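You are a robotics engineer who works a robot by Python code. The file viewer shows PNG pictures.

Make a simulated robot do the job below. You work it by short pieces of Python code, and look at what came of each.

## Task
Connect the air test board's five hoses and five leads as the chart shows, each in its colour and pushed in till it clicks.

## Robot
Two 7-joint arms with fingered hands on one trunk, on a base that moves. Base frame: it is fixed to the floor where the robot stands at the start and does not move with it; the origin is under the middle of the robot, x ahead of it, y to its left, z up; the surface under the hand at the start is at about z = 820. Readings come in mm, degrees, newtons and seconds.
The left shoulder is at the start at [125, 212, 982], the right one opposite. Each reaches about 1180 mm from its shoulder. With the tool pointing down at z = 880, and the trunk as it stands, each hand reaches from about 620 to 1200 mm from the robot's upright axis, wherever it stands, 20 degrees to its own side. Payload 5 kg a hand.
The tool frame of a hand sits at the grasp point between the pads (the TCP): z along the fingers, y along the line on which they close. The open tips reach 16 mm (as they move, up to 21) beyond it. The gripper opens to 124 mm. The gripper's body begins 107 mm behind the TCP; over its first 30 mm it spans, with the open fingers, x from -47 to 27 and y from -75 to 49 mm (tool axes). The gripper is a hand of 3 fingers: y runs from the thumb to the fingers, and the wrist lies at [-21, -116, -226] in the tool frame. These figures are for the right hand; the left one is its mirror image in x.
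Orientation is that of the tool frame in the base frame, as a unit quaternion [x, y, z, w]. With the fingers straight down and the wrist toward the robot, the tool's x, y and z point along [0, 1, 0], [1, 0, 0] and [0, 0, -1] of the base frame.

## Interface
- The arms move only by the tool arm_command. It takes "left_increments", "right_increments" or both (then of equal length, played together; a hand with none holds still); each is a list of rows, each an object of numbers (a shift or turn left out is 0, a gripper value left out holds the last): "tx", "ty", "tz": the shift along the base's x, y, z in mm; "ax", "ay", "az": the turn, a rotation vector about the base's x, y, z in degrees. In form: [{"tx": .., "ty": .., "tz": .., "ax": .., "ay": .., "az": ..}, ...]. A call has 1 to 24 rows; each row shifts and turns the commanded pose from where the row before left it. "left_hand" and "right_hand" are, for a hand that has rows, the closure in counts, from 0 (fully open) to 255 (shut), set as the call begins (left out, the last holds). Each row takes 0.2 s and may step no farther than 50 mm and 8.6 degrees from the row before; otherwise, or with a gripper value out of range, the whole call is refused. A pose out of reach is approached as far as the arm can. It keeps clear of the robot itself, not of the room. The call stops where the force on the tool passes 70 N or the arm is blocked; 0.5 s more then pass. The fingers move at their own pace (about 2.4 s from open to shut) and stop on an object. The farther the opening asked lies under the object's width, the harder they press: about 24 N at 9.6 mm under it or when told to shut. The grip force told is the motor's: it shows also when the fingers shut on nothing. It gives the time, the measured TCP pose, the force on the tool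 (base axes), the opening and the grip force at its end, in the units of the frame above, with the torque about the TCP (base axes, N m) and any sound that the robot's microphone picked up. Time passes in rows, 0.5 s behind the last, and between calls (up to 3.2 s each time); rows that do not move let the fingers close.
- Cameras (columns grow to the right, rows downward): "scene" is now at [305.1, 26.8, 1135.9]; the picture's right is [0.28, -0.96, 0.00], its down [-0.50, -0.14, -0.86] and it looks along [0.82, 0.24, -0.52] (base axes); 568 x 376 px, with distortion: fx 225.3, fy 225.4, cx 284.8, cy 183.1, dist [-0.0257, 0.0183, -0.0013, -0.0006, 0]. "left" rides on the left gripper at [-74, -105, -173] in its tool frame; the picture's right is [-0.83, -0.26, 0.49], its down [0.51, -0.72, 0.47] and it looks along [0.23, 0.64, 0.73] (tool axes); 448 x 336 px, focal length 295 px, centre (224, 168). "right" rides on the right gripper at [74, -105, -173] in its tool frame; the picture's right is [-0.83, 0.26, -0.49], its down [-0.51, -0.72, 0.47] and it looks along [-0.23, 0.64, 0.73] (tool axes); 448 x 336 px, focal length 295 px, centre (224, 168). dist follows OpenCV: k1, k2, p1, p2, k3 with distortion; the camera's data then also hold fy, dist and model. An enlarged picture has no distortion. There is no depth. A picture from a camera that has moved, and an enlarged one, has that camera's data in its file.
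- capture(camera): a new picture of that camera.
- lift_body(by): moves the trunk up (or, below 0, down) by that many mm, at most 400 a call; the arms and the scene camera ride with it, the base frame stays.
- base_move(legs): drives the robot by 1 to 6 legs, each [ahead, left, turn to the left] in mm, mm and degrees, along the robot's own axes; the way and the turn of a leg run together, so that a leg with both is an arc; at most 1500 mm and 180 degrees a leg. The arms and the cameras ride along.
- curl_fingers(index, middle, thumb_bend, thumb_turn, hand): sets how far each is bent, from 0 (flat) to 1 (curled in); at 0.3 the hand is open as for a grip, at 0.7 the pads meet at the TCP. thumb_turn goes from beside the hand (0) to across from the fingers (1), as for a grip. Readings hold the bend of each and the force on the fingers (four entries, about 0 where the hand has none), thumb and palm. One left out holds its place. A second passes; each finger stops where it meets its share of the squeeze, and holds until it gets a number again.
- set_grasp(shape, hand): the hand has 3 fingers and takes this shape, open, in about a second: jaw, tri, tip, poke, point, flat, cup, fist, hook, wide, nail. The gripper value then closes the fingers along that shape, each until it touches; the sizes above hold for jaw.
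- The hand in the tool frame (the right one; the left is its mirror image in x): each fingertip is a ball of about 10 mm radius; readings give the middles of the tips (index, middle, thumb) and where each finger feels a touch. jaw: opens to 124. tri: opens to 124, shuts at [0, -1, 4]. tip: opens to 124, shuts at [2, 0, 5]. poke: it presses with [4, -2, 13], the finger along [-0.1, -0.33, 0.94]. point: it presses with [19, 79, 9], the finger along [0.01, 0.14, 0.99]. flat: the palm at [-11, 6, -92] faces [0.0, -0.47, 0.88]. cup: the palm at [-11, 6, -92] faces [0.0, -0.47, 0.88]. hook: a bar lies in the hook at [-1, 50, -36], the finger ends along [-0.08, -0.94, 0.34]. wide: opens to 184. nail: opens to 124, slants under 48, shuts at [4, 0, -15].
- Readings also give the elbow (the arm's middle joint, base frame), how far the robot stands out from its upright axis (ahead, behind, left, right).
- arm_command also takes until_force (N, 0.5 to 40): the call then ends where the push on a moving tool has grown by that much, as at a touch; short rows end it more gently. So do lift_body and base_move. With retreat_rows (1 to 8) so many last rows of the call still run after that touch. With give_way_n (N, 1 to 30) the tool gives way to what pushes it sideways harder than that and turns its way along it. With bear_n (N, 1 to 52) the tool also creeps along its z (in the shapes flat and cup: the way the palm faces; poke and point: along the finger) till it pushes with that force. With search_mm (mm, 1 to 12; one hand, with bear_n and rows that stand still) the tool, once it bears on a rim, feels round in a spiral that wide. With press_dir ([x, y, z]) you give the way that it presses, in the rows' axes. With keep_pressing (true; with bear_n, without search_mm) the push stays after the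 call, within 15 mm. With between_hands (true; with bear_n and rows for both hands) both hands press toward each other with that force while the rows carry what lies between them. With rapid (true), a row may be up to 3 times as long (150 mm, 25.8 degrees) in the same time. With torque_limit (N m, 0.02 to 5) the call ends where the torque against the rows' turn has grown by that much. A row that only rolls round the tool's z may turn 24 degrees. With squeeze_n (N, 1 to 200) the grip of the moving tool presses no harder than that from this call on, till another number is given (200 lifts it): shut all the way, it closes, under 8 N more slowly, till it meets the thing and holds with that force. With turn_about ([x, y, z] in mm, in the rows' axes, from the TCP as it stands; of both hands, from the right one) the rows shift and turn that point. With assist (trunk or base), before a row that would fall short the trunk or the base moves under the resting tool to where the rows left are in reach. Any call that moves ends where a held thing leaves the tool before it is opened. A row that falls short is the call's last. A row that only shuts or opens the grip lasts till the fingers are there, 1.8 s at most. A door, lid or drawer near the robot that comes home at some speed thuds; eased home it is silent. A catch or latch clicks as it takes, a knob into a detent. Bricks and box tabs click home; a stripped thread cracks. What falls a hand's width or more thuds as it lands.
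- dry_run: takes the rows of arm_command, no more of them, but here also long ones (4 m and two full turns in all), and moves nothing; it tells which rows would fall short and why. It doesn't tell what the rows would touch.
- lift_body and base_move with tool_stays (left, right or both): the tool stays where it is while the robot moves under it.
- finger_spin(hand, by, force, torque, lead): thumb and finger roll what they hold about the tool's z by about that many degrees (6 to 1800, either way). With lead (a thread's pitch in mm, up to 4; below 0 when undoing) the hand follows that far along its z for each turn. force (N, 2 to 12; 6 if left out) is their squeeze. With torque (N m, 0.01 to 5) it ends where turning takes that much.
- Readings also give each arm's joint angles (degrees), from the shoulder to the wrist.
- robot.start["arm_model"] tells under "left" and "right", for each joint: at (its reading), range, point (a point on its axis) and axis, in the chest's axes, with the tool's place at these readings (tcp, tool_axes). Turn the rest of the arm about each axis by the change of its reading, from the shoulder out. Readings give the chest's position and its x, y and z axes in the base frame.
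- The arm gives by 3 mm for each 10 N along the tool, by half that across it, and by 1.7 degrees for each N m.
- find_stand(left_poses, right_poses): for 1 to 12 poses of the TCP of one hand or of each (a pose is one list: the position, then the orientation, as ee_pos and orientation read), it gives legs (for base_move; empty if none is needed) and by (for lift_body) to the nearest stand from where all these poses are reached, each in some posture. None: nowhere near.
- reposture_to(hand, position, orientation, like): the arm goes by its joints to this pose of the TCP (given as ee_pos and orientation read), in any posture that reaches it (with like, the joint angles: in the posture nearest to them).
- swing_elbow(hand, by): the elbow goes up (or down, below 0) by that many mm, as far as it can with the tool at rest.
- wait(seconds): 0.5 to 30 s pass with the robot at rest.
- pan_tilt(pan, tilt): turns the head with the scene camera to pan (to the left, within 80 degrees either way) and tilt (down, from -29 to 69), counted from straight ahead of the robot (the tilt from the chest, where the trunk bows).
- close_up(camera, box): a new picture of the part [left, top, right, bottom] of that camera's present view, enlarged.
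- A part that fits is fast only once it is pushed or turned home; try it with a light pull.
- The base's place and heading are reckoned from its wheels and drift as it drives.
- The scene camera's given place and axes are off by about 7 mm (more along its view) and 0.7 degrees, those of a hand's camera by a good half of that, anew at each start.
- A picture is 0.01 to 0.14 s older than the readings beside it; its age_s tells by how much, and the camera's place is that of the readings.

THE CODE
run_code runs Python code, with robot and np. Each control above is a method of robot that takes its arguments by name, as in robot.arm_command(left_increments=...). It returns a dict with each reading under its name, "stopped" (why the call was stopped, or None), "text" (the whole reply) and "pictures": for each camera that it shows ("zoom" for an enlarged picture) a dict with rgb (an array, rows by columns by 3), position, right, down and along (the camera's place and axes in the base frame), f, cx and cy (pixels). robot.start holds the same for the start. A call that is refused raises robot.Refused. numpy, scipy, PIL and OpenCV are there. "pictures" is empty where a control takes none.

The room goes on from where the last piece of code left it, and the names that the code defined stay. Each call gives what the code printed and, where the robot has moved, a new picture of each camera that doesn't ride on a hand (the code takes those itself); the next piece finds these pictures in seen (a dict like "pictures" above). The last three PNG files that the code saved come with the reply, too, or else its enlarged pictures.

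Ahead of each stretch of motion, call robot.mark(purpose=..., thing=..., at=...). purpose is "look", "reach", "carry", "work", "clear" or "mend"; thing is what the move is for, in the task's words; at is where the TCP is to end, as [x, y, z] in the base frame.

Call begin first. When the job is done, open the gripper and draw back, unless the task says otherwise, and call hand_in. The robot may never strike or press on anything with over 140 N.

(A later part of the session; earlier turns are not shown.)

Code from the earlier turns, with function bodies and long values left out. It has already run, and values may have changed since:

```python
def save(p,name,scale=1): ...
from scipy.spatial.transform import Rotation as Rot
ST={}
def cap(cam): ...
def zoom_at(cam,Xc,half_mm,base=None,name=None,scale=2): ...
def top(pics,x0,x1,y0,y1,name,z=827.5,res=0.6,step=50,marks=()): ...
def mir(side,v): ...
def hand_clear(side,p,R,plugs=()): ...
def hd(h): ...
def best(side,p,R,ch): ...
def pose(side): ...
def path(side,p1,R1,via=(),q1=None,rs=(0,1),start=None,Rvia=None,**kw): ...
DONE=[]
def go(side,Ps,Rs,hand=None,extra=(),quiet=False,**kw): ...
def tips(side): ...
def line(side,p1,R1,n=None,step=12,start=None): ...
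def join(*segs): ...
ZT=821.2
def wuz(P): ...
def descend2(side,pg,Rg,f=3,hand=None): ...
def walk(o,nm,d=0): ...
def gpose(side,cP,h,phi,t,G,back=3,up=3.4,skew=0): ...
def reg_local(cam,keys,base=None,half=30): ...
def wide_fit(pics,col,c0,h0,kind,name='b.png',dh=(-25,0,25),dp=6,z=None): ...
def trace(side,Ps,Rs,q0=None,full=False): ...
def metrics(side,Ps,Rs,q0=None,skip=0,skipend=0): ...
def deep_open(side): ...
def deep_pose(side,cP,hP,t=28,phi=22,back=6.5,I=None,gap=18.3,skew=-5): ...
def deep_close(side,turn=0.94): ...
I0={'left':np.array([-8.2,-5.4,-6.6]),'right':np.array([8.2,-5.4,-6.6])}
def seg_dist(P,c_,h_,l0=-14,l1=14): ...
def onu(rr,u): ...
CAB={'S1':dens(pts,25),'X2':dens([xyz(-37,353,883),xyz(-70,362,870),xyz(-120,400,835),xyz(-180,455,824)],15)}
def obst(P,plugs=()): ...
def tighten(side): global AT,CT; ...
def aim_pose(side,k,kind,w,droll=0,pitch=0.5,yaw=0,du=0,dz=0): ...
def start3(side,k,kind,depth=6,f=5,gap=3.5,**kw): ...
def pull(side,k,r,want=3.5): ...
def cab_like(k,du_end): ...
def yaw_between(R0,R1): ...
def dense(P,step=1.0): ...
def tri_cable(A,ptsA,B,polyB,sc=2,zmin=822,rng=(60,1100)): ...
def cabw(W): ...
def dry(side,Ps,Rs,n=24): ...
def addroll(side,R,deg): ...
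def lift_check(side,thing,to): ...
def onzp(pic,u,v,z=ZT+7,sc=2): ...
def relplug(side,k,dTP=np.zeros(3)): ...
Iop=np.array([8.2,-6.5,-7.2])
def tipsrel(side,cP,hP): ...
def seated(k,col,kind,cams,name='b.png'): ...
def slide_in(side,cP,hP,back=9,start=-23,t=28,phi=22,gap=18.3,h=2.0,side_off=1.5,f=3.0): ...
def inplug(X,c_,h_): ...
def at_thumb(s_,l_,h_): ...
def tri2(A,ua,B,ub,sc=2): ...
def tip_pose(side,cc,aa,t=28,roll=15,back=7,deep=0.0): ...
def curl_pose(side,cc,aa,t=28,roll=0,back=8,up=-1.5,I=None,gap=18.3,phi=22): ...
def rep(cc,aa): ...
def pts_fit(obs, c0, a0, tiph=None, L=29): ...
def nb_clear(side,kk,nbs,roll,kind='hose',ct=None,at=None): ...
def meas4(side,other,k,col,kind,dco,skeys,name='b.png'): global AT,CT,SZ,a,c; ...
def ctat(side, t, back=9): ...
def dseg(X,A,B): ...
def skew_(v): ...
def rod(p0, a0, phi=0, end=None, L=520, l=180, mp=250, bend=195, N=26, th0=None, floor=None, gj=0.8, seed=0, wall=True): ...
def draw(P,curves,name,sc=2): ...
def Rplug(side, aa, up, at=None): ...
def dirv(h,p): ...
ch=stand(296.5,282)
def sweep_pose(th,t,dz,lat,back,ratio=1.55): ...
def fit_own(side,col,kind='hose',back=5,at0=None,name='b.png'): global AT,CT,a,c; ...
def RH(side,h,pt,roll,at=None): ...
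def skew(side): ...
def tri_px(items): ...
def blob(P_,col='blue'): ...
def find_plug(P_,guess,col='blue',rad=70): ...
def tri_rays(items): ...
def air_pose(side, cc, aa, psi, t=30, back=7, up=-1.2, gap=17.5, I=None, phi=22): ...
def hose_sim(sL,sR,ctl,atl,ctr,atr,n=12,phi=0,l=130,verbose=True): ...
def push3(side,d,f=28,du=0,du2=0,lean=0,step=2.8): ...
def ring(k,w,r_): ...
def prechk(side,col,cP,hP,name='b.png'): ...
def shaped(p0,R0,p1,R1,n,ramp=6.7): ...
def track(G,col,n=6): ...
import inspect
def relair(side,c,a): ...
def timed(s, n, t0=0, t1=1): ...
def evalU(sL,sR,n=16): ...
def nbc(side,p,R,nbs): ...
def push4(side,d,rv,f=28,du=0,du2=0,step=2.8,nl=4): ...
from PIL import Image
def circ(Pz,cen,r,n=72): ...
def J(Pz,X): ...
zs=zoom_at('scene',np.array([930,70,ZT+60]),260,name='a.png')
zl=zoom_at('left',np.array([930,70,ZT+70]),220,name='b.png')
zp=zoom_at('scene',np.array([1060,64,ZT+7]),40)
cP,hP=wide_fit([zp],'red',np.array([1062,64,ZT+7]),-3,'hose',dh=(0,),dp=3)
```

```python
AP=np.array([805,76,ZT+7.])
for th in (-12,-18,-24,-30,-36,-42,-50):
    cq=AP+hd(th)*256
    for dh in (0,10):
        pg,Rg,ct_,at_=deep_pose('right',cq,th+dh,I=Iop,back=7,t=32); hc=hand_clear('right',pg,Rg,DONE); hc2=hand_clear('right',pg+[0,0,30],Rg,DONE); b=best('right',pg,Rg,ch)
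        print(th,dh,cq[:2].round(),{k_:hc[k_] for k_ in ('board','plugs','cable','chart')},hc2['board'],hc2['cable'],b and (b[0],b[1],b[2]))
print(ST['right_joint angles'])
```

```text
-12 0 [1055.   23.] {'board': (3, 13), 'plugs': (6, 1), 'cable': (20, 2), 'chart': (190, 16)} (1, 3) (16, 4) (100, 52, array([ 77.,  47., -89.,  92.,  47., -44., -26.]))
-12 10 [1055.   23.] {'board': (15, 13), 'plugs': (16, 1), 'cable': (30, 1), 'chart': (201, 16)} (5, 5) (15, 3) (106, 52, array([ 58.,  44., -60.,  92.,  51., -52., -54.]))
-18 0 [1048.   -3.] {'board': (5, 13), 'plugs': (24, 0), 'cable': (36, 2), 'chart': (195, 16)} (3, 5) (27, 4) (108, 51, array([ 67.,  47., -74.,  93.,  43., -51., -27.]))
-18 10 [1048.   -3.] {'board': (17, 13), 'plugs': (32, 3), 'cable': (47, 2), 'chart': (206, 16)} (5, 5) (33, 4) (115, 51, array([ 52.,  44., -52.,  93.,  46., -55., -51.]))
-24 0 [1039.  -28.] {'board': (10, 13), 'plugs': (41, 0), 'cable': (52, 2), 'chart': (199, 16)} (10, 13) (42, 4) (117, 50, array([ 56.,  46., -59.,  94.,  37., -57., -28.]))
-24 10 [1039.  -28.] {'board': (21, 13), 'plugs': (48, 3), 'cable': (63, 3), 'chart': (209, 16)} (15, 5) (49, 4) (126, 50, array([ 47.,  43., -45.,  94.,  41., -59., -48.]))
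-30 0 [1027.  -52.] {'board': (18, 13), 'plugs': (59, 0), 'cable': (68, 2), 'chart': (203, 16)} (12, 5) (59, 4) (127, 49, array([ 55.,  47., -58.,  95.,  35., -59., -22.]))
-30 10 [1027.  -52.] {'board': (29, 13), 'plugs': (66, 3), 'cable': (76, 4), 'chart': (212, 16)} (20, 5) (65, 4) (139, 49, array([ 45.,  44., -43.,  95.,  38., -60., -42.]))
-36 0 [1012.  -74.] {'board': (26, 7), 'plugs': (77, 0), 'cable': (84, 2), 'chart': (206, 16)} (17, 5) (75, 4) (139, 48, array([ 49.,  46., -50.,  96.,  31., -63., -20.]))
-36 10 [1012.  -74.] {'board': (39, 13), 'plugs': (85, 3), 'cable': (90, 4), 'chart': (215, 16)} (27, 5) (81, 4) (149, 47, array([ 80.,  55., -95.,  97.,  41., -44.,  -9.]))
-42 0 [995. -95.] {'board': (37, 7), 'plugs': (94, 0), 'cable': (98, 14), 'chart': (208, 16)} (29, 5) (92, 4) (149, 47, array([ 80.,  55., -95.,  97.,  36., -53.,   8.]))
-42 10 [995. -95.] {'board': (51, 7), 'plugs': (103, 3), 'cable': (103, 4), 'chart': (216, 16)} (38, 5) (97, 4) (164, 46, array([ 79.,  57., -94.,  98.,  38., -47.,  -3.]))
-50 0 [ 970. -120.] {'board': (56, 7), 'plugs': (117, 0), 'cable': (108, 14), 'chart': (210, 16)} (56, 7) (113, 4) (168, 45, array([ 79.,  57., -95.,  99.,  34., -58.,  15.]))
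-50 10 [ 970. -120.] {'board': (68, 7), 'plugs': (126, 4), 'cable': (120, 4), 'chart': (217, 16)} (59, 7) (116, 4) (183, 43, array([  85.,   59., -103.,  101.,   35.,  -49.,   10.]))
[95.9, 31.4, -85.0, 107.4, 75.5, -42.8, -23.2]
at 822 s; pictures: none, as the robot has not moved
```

```python
IX=np.array(ST['right_fingertips'][0]); TH=np.array(ST['right_fingertips'][2])
def sw_pose(X,h,t,roll):
    _,R,_,_=tip_pose('right',np.zeros(3),hd(h),t=t,roll=roll); return np.array(X)-R@IX,R
for X in ([995,84,ZT+11],):
  for h in (0,15,30,45):
    for t in (25,35,45):
        p,R=sw_pose(X,h,t,-12); hc=hand_clear('right',p,R,DONE); hc2=hand_clear('right',p+[0,0,22],R,DONE); b=best('right',p,R,ch)
        print(h,t,{k_:hc[k_] for k_ in ('table','board','plugs','cable')},'up22',hc2['plugs'],hc2['cable'],b and (b[1],b[2]),'thumb z',round((p+R@TH)[2]-ZT))
```

```text
0 25 {'table': (27, 12), 'board': (56, 5), 'plugs': (23, 3), 'cable': (13, 3)} up22 (13, 5) (4, 6) (46, array([ 83.,  53., -96.,  98.,  78., -36., -55.])) thumb z 23
0 35 {'table': (23, 12), 'board': (74, 5), 'plugs': (44, 3), 'cable': (14, 3)} up22 (31, 5) (4, 6) (42, array([  86.,   55., -104.,  102.,   62.,  -26.,  -45.])) thumb z 23
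0 45 {'table': (19, 12), 'board': (89, 7), 'plugs': (62, 5), 'cable': (17, 3)} up22 (49, 5) (3, 5) (39, array([  83.,   57., -104.,  105.,   38.,  -20.,  -30.])) thumb z 24
15 25 {'table': (27, 12), 'board': (58, 3), 'plugs': (23, 3), 'cable': (22, 3)} up22 (15, 5) (5, 5) (51, array([ 72.,  52., -80.,  93.,  89., -47., -83.])) thumb z 23
15 35 {'table': (23, 12), 'board': (76, 5), 'plugs': (44, 3), 'cable': (22, 5)} up22 (32, 5) (4, 5) (47, array([ 80.,  55., -95.,  97.,  92., -30., -88.])) thumb z 23
15 45 {'table': (19, 12), 'board': (93, 5), 'plugs': (63, 5), 'cable': (23, 5)} up22 (50, 5) (7, 5) (45, array([ 77.,  58., -94.,  99.,  89., -21., -94.])) thumb z 24
30 25 {'table': (27, 12), 'board': (37, 0), 'plugs': (23, 3), 'cable': (26, 5)} up22 (15, 5) (7, 5) (36, array([  94.,   48., -111.,   87.,  118.,  -41., -111.])) thumb z 23
30 35 {'table': (23, 12), 'board': (63, 0), 'plugs': (44, 3), 'cable': (27, 5)} up22 (32, 5) (12, 5) (53, array([  60.,   51.,  -63.,   91.,   94.,  -53., -113.])) thumb z 23
30 45 {'table': (19, 12), 'board': (82, 11), 'plugs': (63, 5), 'cable': (32, 5)} up22 (49, 5) (21, 5) (52, array([ 78.,  56., -93.,  92., -61.,  31.,  48.])) thumb z 24
45 25 {'table': (27, 12), 'board': (13, 0), 'plugs': (23, 3), 'cable': (29, 5)} up22 (15, 5) (12, 5) (31, array([  98.,   44., -116.,   81.,  130.,  -48., -132.])) thumb z 23
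45 35 {'table': (23, 12), 'board': (37, 0), 'plugs': (44, 3), 'cable': (35, 5)} up22 (31, 5) (21, 5) (37, array([  78.,   50.,  -87.,   84.,  116.,  -53., -135.])) thumb z 23
45 45 {'table': (19, 12), 'board': (62, 0), 'plugs': (63, 5), 'cable': (43, 7)} up22 (49, 5) (26, 7) (58, array([ 59.,  50., -62.,  84., -70.,  57.,  37.])) thumb z 24
at 822 s; pictures: none, as the robot has not moved
```

```python
THING='black hose'; side='left'
dcS=reg_local('scene',['OUT','A2'])
zp=zoom_at('scene',np.array([720,852,ZT+7]),50); zp['dc']=dcS
cB1,hB1=wide_fit([zp],'black',np.array([717,868,ZT+7]),180,'hose',dh=(0,),dp=3,name='a.png')
cB2,hB2=wide_fit([zp],'black',np.array([714,837,ZT+7]),180,'hose',dh=(0,),dp=3,name='b.png')
zz=zoom_at('scene',np.array([830,850,ZT]),230); zz['dc']=dcS
_=top([zz],640,1020,720,980,'c.png',z=ZT+3.5,res=0.45)
```

```text
reg scene ['OUT', 'A2'] [ 0.16  0.12 -0.28 -0.01 -0.01 -0.  ] rms 0.10
plug [715.61 869.09 828.23] heading -178.1 score 0.56
plug [713.56 837.5  828.26] heading -179.7 score 0.53
at 822 s; pictures: a.png, b.png, c.png
```

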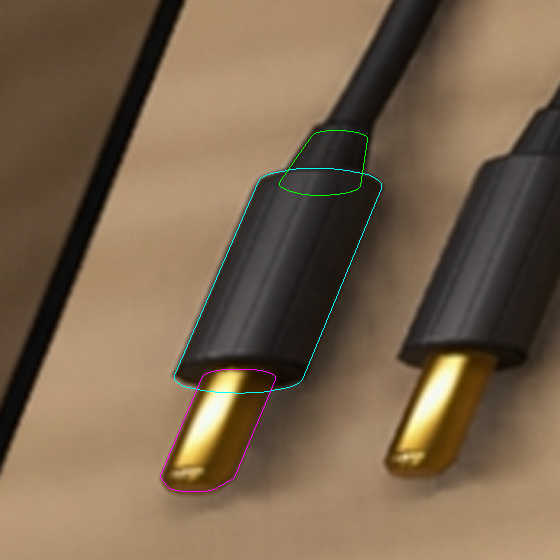

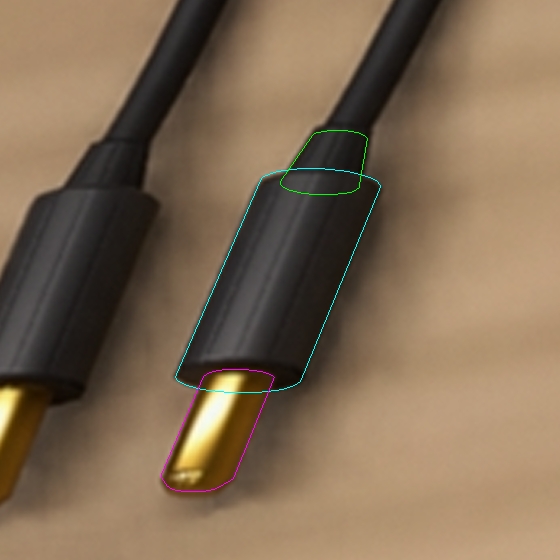

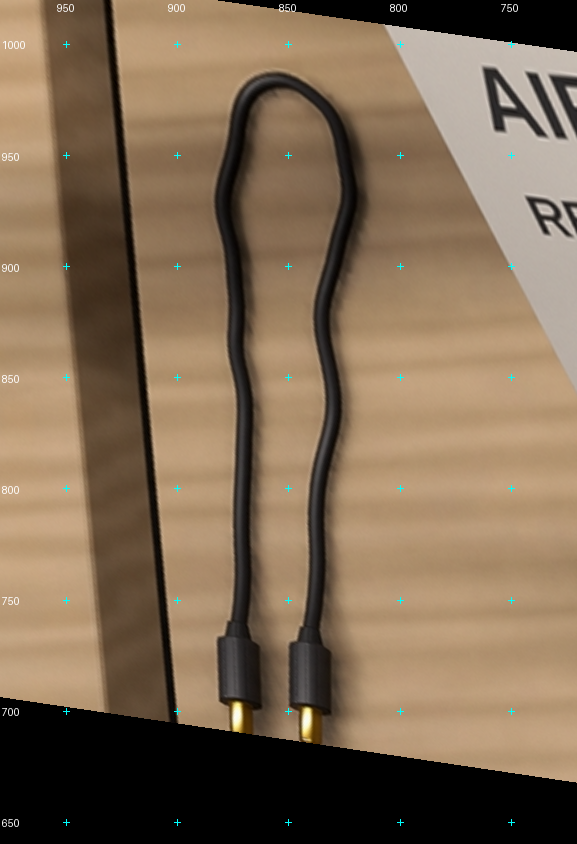

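```python
dcR=reg_local('right',['OUT','IN'])
zr=zoom_at('right',np.array([850,900,ZT]),200); zr['dc']=dcR
a_=top([zr],640,1020,760,1020,'a.png',z=ZT,res=0.45); b_=top([zz],640,1020,760,1020,'b.png',z=ZT,res=0.45)
im=Image.new('RGB',(a_.width*2,a_.height)); im.paste(a_,(0,0)); im.paste(b_,(a_.width,0)); im.save('a.png'); import os; os.remove('b.png')
print(zr['position'],zz['position'])
```

```text
reg right ['OUT', 'IN'] [ 0.24 -1.02  0.54  0.04 -0.   -0.01] rms 0.17
[ 827.2  284.6 1230.5] [ 440.2  269.1 1504. ]
at 822 s; pictures: a.png
```

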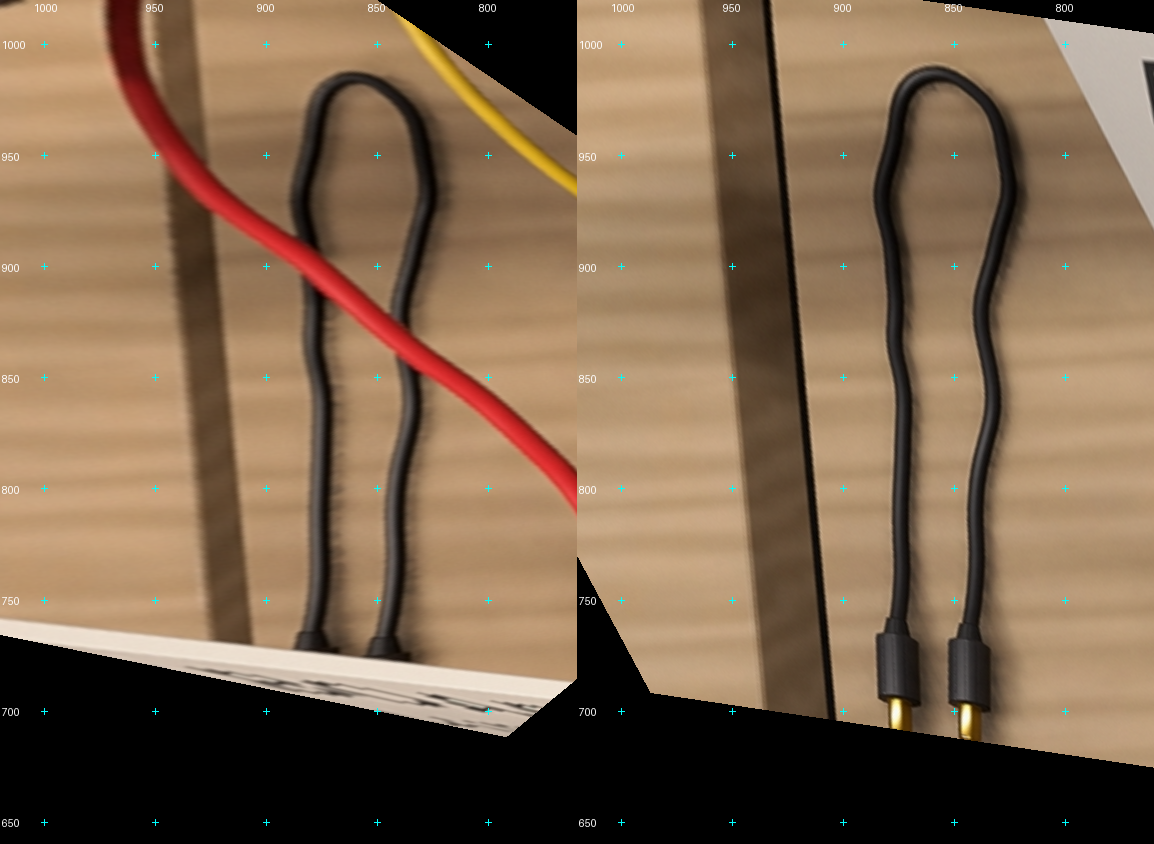

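```python
IXL=np.array([-0.8,27.2,4.5]); THL=np.array([0.4,-27.7,4.0])
def swL(X,h,t,roll):
    _,R,_,_=tip_pose('left',np.zeros(3),hd(h),t=t,roll=roll); return np.array(X)-R@IXL,R
pg,Rg,ctg,atg=deep_pose('left',cB1,hB1+360+1.5,I=I0['left'],back=7,t=31)
print('grasp',hand_clear('left',pg,Rg,DONE),best('left',pg,Rg,ch),[np.array([(X-cB1)@hd(hB1),(X-cB1)@hd(hB1+90),X[2]-ZT]).round(1) for X in (pg+Rg@mir('left',[8.2,-6,-6.8]),pg+Rg@mir('left',[14,-45,4.3]))])
for h in (160,170,180):
    p1,R1=swL([765,855,ZT+38],h,30,-16); print(h,best('left',p1,R1,ch),(p1+R1@THL).round(),np.degrees(np.linalg.norm(Rot.from_matrix(R1@pose('left')[1].T).as_rotvec())),Rot.from_matrix(R1@pose('left')[1].T).as_rotvec().round(2))
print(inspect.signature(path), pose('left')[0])
```

```text
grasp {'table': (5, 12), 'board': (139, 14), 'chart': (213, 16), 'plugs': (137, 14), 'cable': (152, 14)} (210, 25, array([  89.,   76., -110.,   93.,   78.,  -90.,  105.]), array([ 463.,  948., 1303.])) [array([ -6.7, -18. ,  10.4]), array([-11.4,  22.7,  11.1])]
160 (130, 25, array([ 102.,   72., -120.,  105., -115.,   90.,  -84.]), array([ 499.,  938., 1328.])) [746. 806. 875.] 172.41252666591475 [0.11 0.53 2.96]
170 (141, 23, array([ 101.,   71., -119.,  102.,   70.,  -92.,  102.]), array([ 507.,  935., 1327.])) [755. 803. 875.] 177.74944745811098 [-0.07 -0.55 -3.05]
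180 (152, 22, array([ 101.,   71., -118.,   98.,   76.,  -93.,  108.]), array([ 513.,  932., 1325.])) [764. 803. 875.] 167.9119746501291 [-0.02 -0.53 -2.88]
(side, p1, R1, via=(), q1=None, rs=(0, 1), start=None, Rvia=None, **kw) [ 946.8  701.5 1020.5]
at 822 s; pictures: none, as the robot has not moved
```

```python
p1,R1=swL([766,855,ZT+38],178,30,-16)
pm,Rm=swL([810,835,1000],85,28,-4)
s1=path('left',pm,Rm,via=[np.array([895,760,1030.])],vmax=35); s2=path('left',p1,R1,via=[np.array([772,870,935.])],vmax=35,start=(pm,Rm),rs=(0,0.9))
sfull=path('left',p1,R1,via=[np.array([895,760,1030.]),pm,np.array([772,870,935.])],vmax=35,Rvia=[Rm] if False else None) if False else None
m1=metrics('left',*s1); print(m1); trace('left',*s1)
m2=metrics('left',*s2,m1['q']); print(m2); trace('left',*s2,m1['q'])
print(pm,p1)
```

```text
{'defc': 1.2948191828489257, 'cl': 36.294819182848926, 'clend': 88.53219937199799, 'm': 14.586194959594678, 'mend': 14.586194959594678, 'dq': 18.346612531514925, 'q': array([ 83.19,  95.93, -89.85, 129.41,  35.03, -60.67,  37.59]), 'err': np.float64(0.7730997867110222), 'n': 14}
n 14 {'board': (36, 11, 'r0'), 'plugs': (54, 12, 'r0'), 'margin': (14, 4, 'r13'), 'self': (40, 0, 'r0')} dq 18 q [ 83.  96. -90. 129.  35. -61.  38.]
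{'defc': 0.9612684452374936, 'cl': 35.96126844523749, 'clend': 35.96126844523749, 'm': 13.876289017668995, 'mend': 14.6550355635854, 'dq': 5.809114415480025, 'q': array([  77.75,   72.25,  -89.25,   98.71,   68.31, -100.34,  103.9 ]), 'err': np.float64(6.12127773951185e-05), 'n': 14}
n 14 {'table': (51, 12, 'r14'), 'board': (47, 14, 'r14'), 'plugs': (36, 14, 'r14'), 'cable': (56, 14, 'r14'), 'margin': (13, 6, 'r13')} dq 5 q [  78.   72.  -89.   99.   68. -100.  104.]
[ 783.15  835.94 1006.24] [766.69 830.   870.83]
at 822 s; pictures: none, as the robot has not moved
```

```python
from scipy.interpolate import CubicSpline
def turn_path(side,p1,R1,via,Rmid,n=24,ramp=(0.5,),ends=(0.45,0.85),start=None):
    p0,R0=start or pose(side)
    w=np.ones(n); w[:len(ramp)]=ramp; w[-len(ramp):]=ramp[::-1]; s=np.r_[0,np.cumsum(w)]/w.sum()
    a1=Rot.from_matrix(Rmid@R0.T).as_rotvec(); a2=Rot.from_matrix(R1@Rmid.T).as_rotvec(); l1,l2=np.linalg.norm(a1),np.linalg.norm(a2)
    Rs=[]
    for x in s*(l1+l2):
        Rs.append(Rot.from_rotvec(a1*x/l1).as_matrix()@R0 if x<=l1 else Rot.from_rotvec(a2*(x-l1)/l2).as_matrix()@Rmid)
    K=np.array([p0]+list(via)+[p1]); d=np.r_[0,np.cumsum(np.linalg.norm(np.diff(K,axis=0),axis=1))]; cs=CubicSpline(d/d[-1],K,bc_type='natural')
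    w=np.ones(n); w[:2]=ends; w[-4:]=(0.85,0.7,0.5,0.25); sp=np.r_[0,np.cumsum(w)]/w.sum()
    print('deg/row',np.degrees(np.diff(s).max()*(l1+l2)).round(2))
    return cs(sp),np.array(Rs)
for h,t in ((170,20),(174,20),(170,14)):
    p1,R1=swL([766,855,ZT+38],h,t,-16); pm,Rm=swL([810,835,1000],80,26,-2)
    s=turn_path('left',p1,R1,[np.array([885,765,1028.]),np.array([805,835,985.])],Rm); m=metrics('left',*s); trace('left',*s)
    pe,Re=swL([766,824,ZT+10],h,t,-16); print(h,t,hand_clear('left',pe,Re,DONE),metrics('left',*line('left',pe,Re,3,start=(p1,R1)),m['q'])['q'].round())
```

```text
deg/row 8.01
n 24 {'table': (54, 12, 'r24'), 'board': (36, 11, 'r0'), 'plugs': (54, 12, 'r0'), 'margin': (18, 4, 'r11'), 'self': (40, 0, 'r0')} dq 18 q [ 78.  78. -90. 106.  63. -91. 105.]
170 20 {'table': (26, 12), 'board': (81, 14), 'chart': (87, 16), 'plugs': (41, 14), 'cable': (43, 14)} [ 76.  75. -91. 107.  61. -90. 109.]
deg/row 8.18
n 24 {'table': (54, 12, 'r24'), 'board': (36, 11, 'r0'), 'plugs': (54, 12, 'r0'), 'margin': (18, 4, 'r11'), 'self': (40, 0, 'r0')} dq 18 q [ 77.  77. -90. 105.  64. -92. 108.]
174 20 {'table': (26, 12), 'board': (72, 14), 'chart': (91, 16), 'plugs': (35, 14), 'cable': (45, 14)} [ 76.  74. -91. 106.  63. -91. 112.]
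deg/row 8.07
n 24 {'table': (56, 12, 'r24'), 'board': (36, 11, 'r0'), 'plugs': (54, 12, 'r0'), 'margin': (18, 4, 'r11'), 'self': (40, 0, 'r0')} dq 18 q [ 78.  80. -91. 109.  61. -86. 109.]
170 14 {'table': (28, 12), 'board': (95, 14), 'chart': (91, 16), 'plugs': (60, 14), 'cable': (62, 14)} [ 76.  77. -92. 110.  59. -85. 113.]
at 822 s; pictures: none, as the robot has not moved
```

```python
p1,R1=swL([766,855,ZT+38],171,16,-16); pm,Rm=swL([810,835,1000],80,24,-2)
s=turn_path('left',p1,R1,[np.array([885,765,1028.]),np.array([805,835,985.])],Rm); trace('left',*s)
robot.mark(purpose='reach',thing='black hose (part its two ends)',at=[float(x) for x in p1.round()])
r=go('left',*s,hand=186)
print(np.array(tips('left')).round(1))
Lp=cap('left'); save(Lp,'a.png',2)
zl=zoom_at('left',np.array([735,853,ZT+7]),60)
c1,h1=wide_fit([zl],'black',cB1,hB1,'hose',dh=(0,),dp=3,name='b.png'); c2,h2=wide_fit([zl],'black',cB2,hB2,'hose',dh=(0,),dp=3,name='c.png')
```

```text
deg/row 8.08
n 24 {'table': (55, 12, 'r24'), 'board': (36, 11, 'r0'), 'plugs': (54, 12, 'r0'), 'margin': (18, 4, 'r12'), 'self': (40, 0, 'r0')} dq 18 q [ 78.  79. -91. 108.  62. -88. 109.]
t 827.2 stop:  []
 p [761.8, 829.3, 872.0] F [-0.1, -0.2, -0.1] M [-0.04, 0.01, -0.01] open 35.2 grip 0.0
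 q [79.4, 79.8, -92.4, 108.5, 62.2, -87.3, 109.1] el [435.3, 954.4, 1302.1] tips [[-2.3, 25.8, 5.0], [11.4, -4.9, -56.3], [-0.7, -28.6, 2.9]] ff [0.0, 0.1, 0.1, 0.1, 0.0, 0.0] touch None
[[766.2 852.1 859.5]
 [767.4 839.9 928.4]
 [757.4 801.4 877.2]]
plug [714.47 871.42 828.22] heading -177.1 score 0.27
plug [714.35 840.18 828.26] heading -177.2 score 0.27
at 827 s; pictures: scene, a.png, b.png, c.png
```

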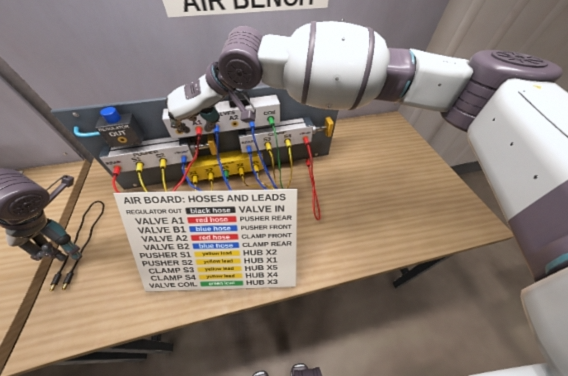

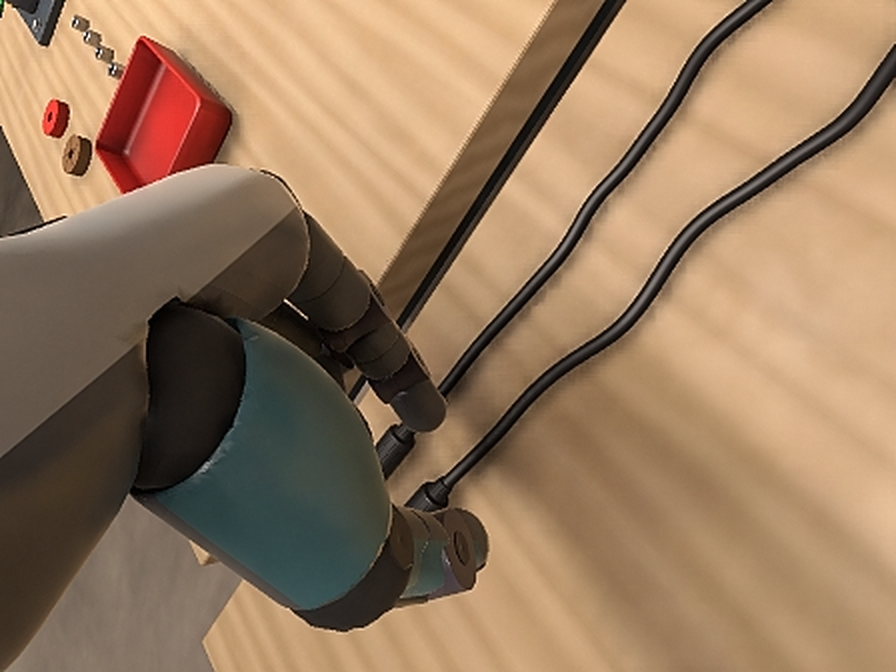

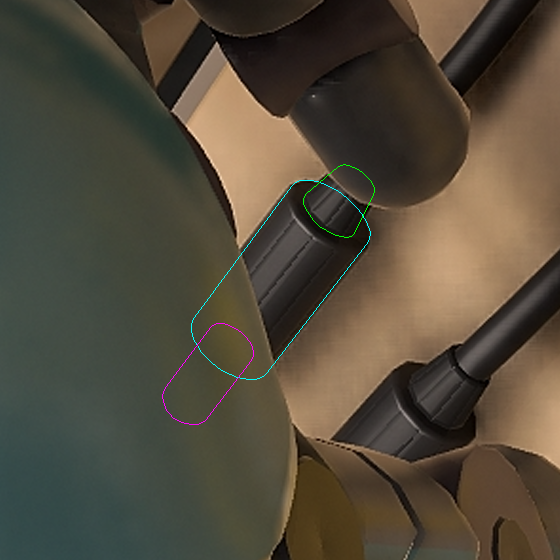

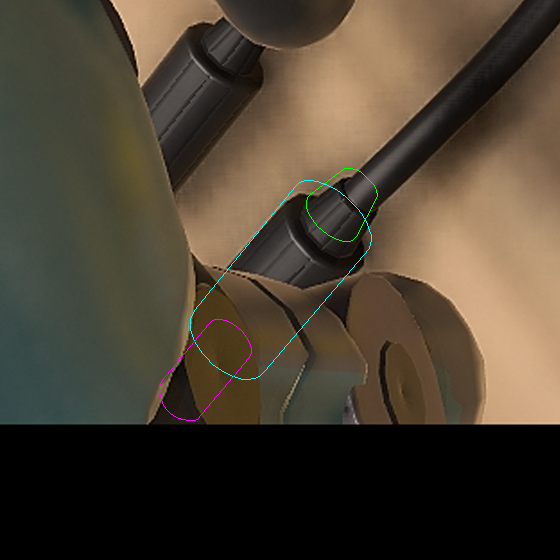

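```python
cB1,hB1=c1,h1
p,R=pose('left'); X=tips('left')[0]
pa=p+np.array([758,858,ZT+22])-X; pb=p+np.array([757,858,ZT+10.5])-X; pc=pb+[0,-32,0]
pg,Rg,ctg,atg=deep_pose('left',cB1,hB1+360+1.0,I=I0['left'],back=7,t=31)
ph=pg+[0,0,27]
sA=join(line('left',pa,R,2),line('left',pb,R,3,start=(pa,R)),line('left',pc,R,7,start=(pb,R)))
robot.mark(purpose='work',thing='black hose (part its two ends)',at=[float(x) for x in pc.round()])
r=go('left',*sA,until_force=4); print(np.array(tips('left'))[[0,2]].round(1),ZT)
save(cap('left'),'a.png',2)
```

```text
t 829.4 stop: stopped in row 7 (left hand): the force on the tool changed by as much as was asked; the commanded pose now lies on the row's line, as far along as the tool got []
 p [754.1, 836.7, 844.8] F [-0.8, -0.2, 0.6] M [0.02, 0.01, -0.01] open 35.2 grip 0.1
 q [76.9, 79.5, -92.9, 107.4, 60.7, -84.5, 109.5] el [431.0, 953.9, 1292.4] tips [[-1.6, 25.6, 5.2], [11.4, -4.9, -56.3], [-0.7, -28.6, 2.9]] ff [0.7, 0.1, 0.0, 0.0, 0.1, 0.1] touch [[-5.7, 29.6, 17.1], None, None]
[[757.9 859.5 832.5]
 [749.6 808.8 849.9]] 821.2
at 829 s; pictures: scene, a.png
```

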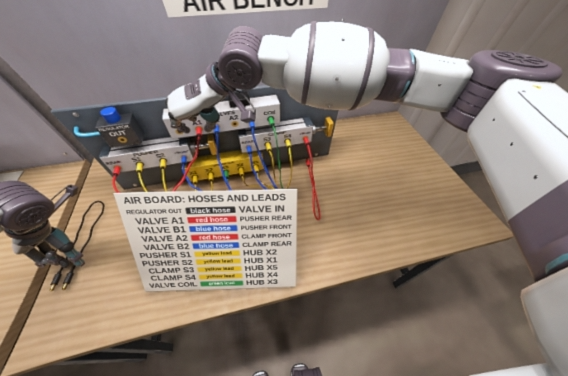

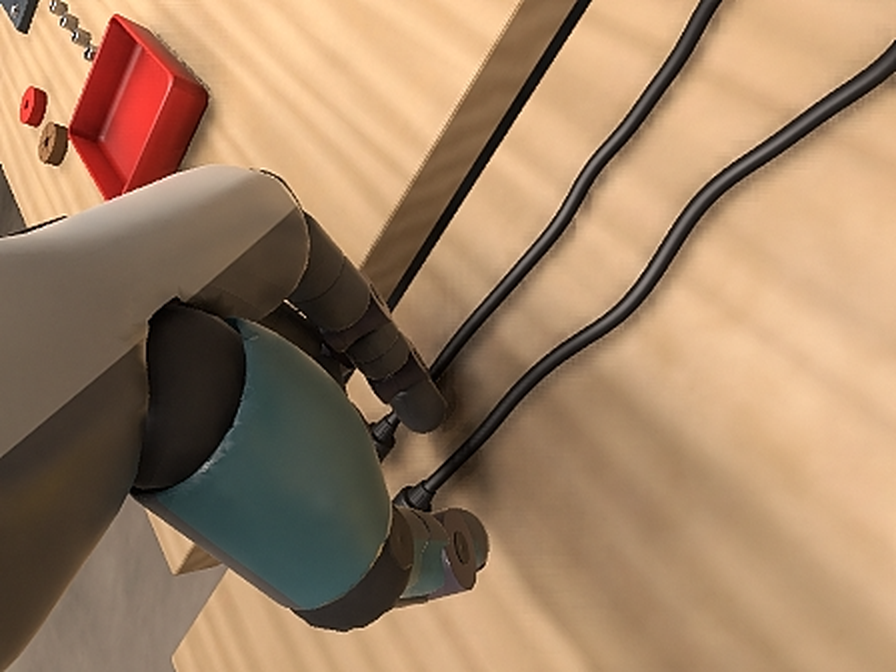

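```python
p,R=pose('left'); pb=p+[0,-3,1.6]; pc=pb+[0,-31,0]
r=go('left',*join(line('left',pb,R,1),line('left',pc,R,6,start=(pb,R))),until_force=4); print(np.array(tips('left'))[[0,2]].round(1))
save(cap('left'),'a.png',2); z=zoom_at('scene',np.array([735,845,ZT+7]),70,name='b.png')
```

```text
t 831.2 stop:  []
 p [754.0, 800.4, 846.9] F [-1.4, -0.6, -0.7] M [0.02, 0.01, 0.02] open 34.8 grip 0.0
 q [76.4, 77.8, -92.2, 110.1, 60.4, -86.8, 113.2] el [443.4, 951.6, 1290.9] tips [[-0.1, 26.9, 5.0], [11.4, -4.9, -56.3], [-0.7, -28.6, 2.9]] ff [0.0, 0.0, 0.0, 0.1, 0.1, 0.0] touch None
[[756.6 824.8 834.8]
 [749.5 772.5 852. ]]
at 831 s; pictures: scene, a.png, b.png
```

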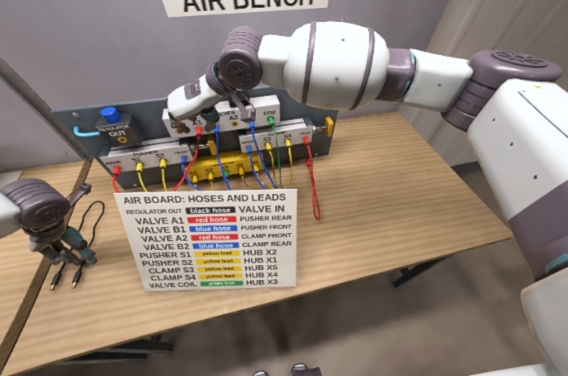

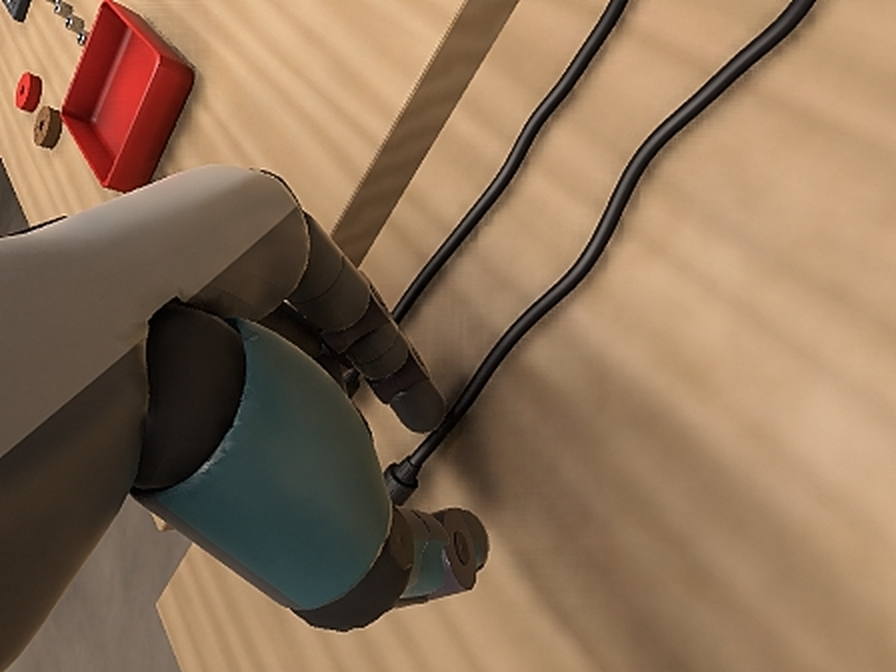

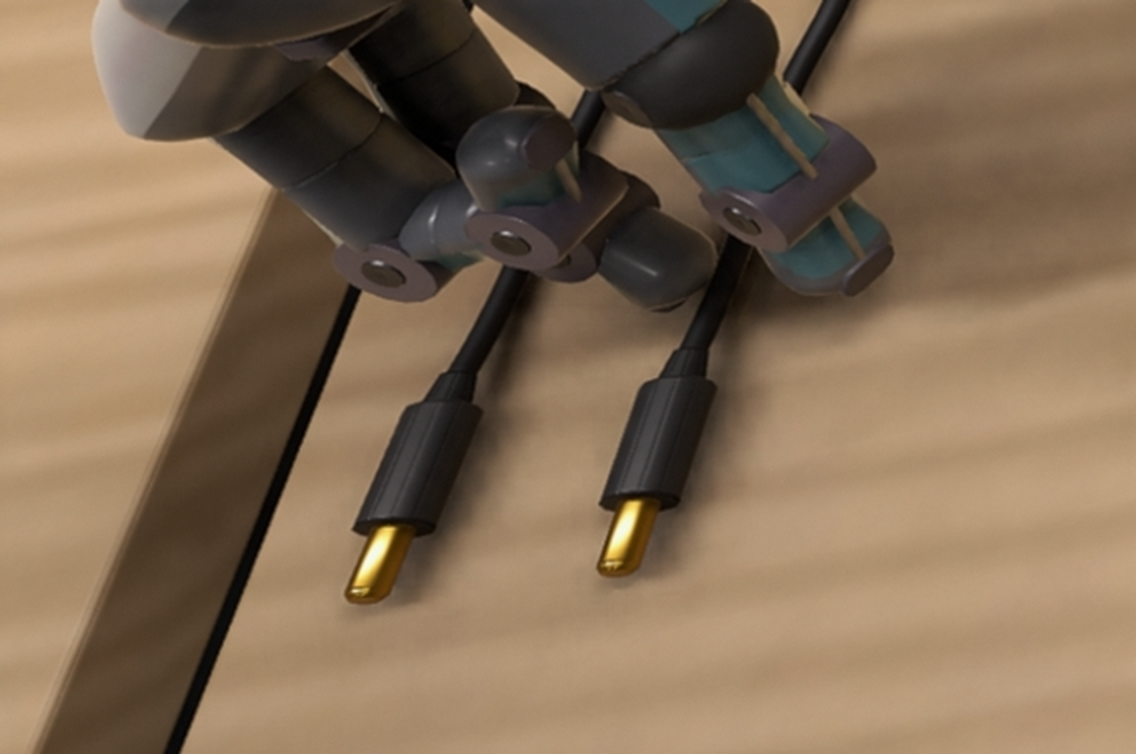

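```python
p,R=pose('left')
ph=pg+[0,0,38]
s=path('left',ph,Rg,via=[p+np.array([-4,8,22.])],vmax=20,rs=(0.15,1))
print([round((P_+R_@np.array(ST['left_fingertips'][0]))[2]-ZT) for P_,R_ in zip(*s)]); trace('left',*s)
robot.mark(purpose='reach',thing='black hose, first plug',at=[float(x) for x in pg.round()])
r=go('left',*s)
r=deep_open('left')
zl=zoom_at('left',cB1,40)
cP,hP=wide_fit([zl],'black',cB1,hB1,'hose',dh=(0,),dp=3,name='b.png'); print(tipsrel('left',cP,hP))
z=zoom_at('scene',np.array([725,855,ZT+17]),70,name='a.png')
```

```text
[14, 20, 27, 30, 32, 33, 33, 33]
n 7 {'table': (31, 12, 'r0'), 'margin': (17, 6, 'r7')} dq 5 q [ 78.  79. -92.  95.  76. -97. 104.]
t 833.0 stop:  []
 p [707.9, 894.5, 865.9] F [-0.5, 0.1, -0.9] M [0.0, -0.01, 0.01] open 34.8 grip 0.2
 q [75.9, 79.2, -89.7, 95.0, 76.0, -97.4, 103.4] el [435.7, 955.1, 1291.1] tips [[-0.1, 26.9, 5.0], [11.4, -4.9, -56.3], [-0.7, -28.6, 2.9]] ff [0.1, 0.0, 0.0, 0.1, 0.0, 0.0] touch None
834.3 [0.76, 0.93, 0.55, 0.94] [[-7.9, -5.6, -6.3], [11.5, -3.3, -56.0], [-14.3, -44.9, 4.1]]
plug [714.89 872.02 828.27] heading -178.1 score 0.49
[array([ -4.7, -19.1,  47.3]), array([-10.7,  21.6,  48.4])]
at 834 s; pictures: scene, b.png, a.png
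```

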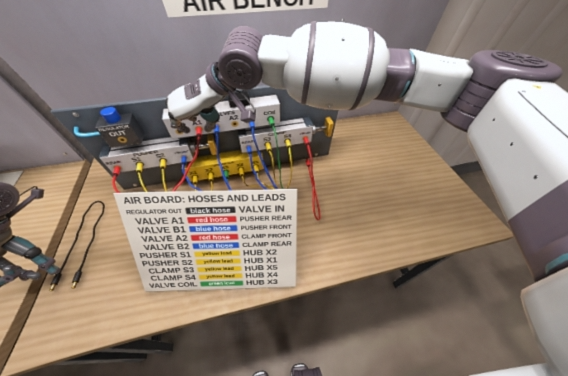

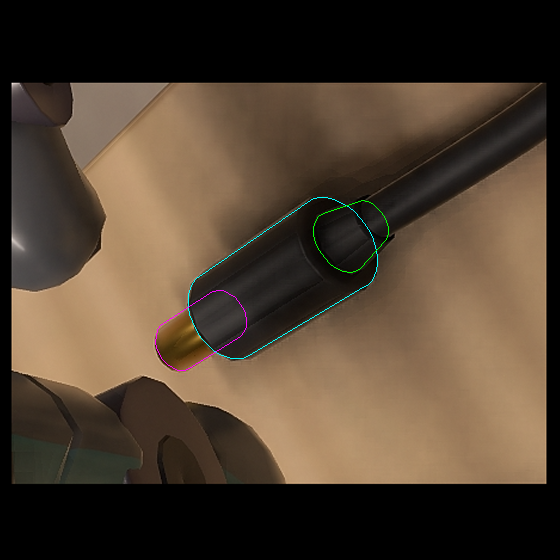

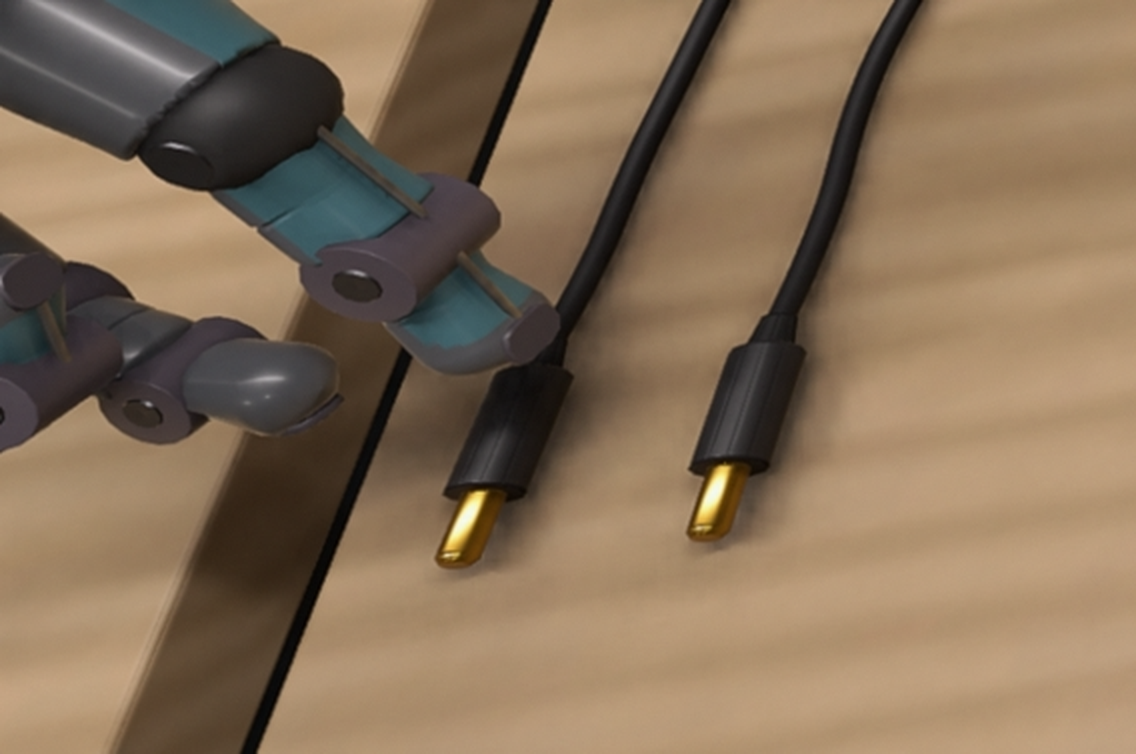

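```python
hP=hP%360
pg,Rg,ctg,atg=deep_pose('left',cP,hP+1.0,I=I0['left'],back=8.3,t=31)
r=descend2('left',pg,Rg)
c2,h2=prechk('left','black',cP,hP); print(tipsrel('left',c2,h2))
z=zoom_at('scene',cP,45,name='a.png')
```

```text
t 837.6 stop: stopped in row 11 (left hand): the force on the tool changed by as much as was asked; the commanded pose now lies on the row's line, as far along as the tool go []
 p [712.7, 893.9, 828.5] F [0.9, -1.4, 3.0] M [-0.02, -0.01, -0.01] open 26.1 grip 1.2
 q [76.3, 76.7, -93.7, 92.0, 75.3, -93.6, 103.0] el [450.6, 950.3, 1280.8] tips [[-7.9, -5.6, -6.3], [11.5, -3.3, -56.0], [-14.3, -44.9, 4.1]] ff [2.8, 0.0, 0.0, 0.1, 0.0, 0.0] touch [[-14.3, 0.4, 0.9], None, None]
 tips z 10.0 11.1 vs plan [1.6 0.2 0.1]
plug [715.51 871.11 828.18] heading -176.8 score 0.19
nominal tips [array([ -9.6, -18.9,  10.4]), array([-13.1,  21.9,  11.1])] read [[-7.9, -5.6, -6.3], [-14.3, -44.9, 4.1]]
[array([ -9. , -19.1,  10. ]), array([-13.5,  21.8,  11.1])]
at 838 s; pictures: scene, b.png, a.png
```

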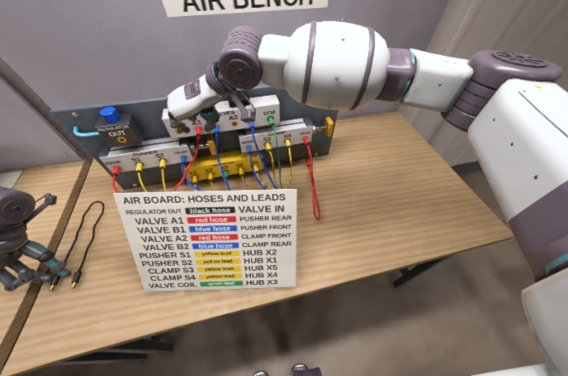

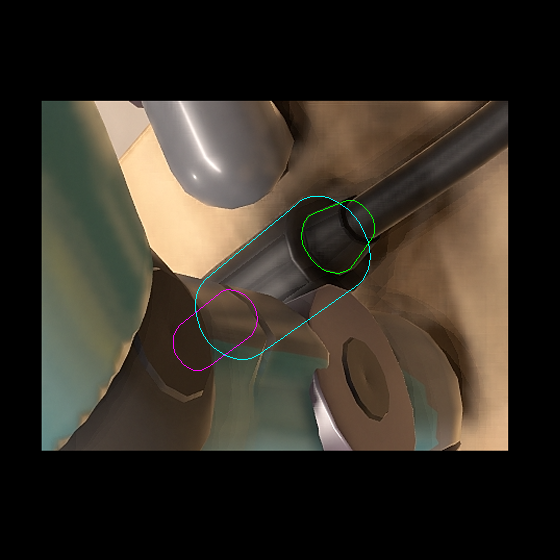

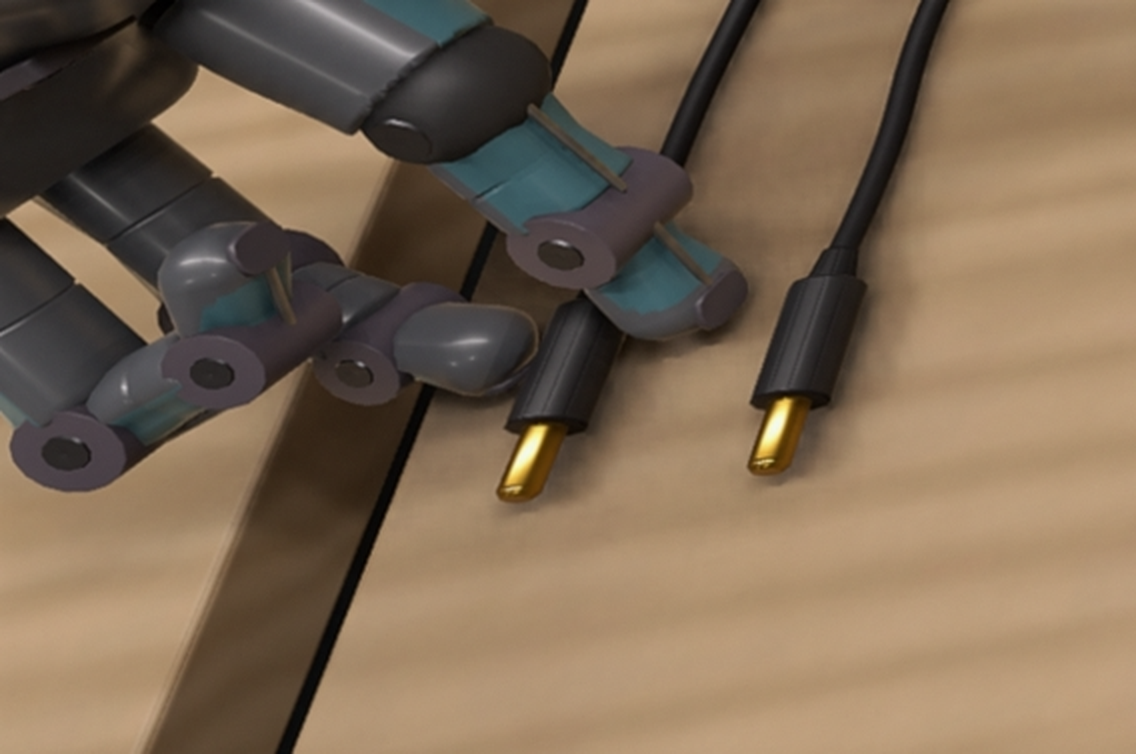

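```python
r=deep_close('left',turn=0.924); print('skew',skew('left'))
z=zoom_at('scene',cP,45,name='a.png'); z=zoom_at('left',cP,40,name='b.png')
```

```text
t 839.0 stop:  []
 p [712.6, 892.1, 829.4] F [0.3, -3.5, 8.8] M [-0.18, -0.09, -0.03] open 14.2 grip 18.4
 q [76.4, 76.9, -93.6, 92.3, 75.4, -93.4, 102.8] el [451.3, 948.4, 1284.3] tips [[-10.5, -2.6, -6.2], [11.5, -3.3, -56.0], [-9.4, -29.2, 7.3]] ff [18.5, 0.0, 0.0, 0.0, 19.8, 0.1] touch [[-10.5, -6.7, 1.0], None, [-10.7, -24.5, 5.6]]
[0.75, 0.93, 0.7, 0.97] [8.6  7.17]
skew 1.0999999999999996
at 839 s; pictures: scene, a.png, b.png
```

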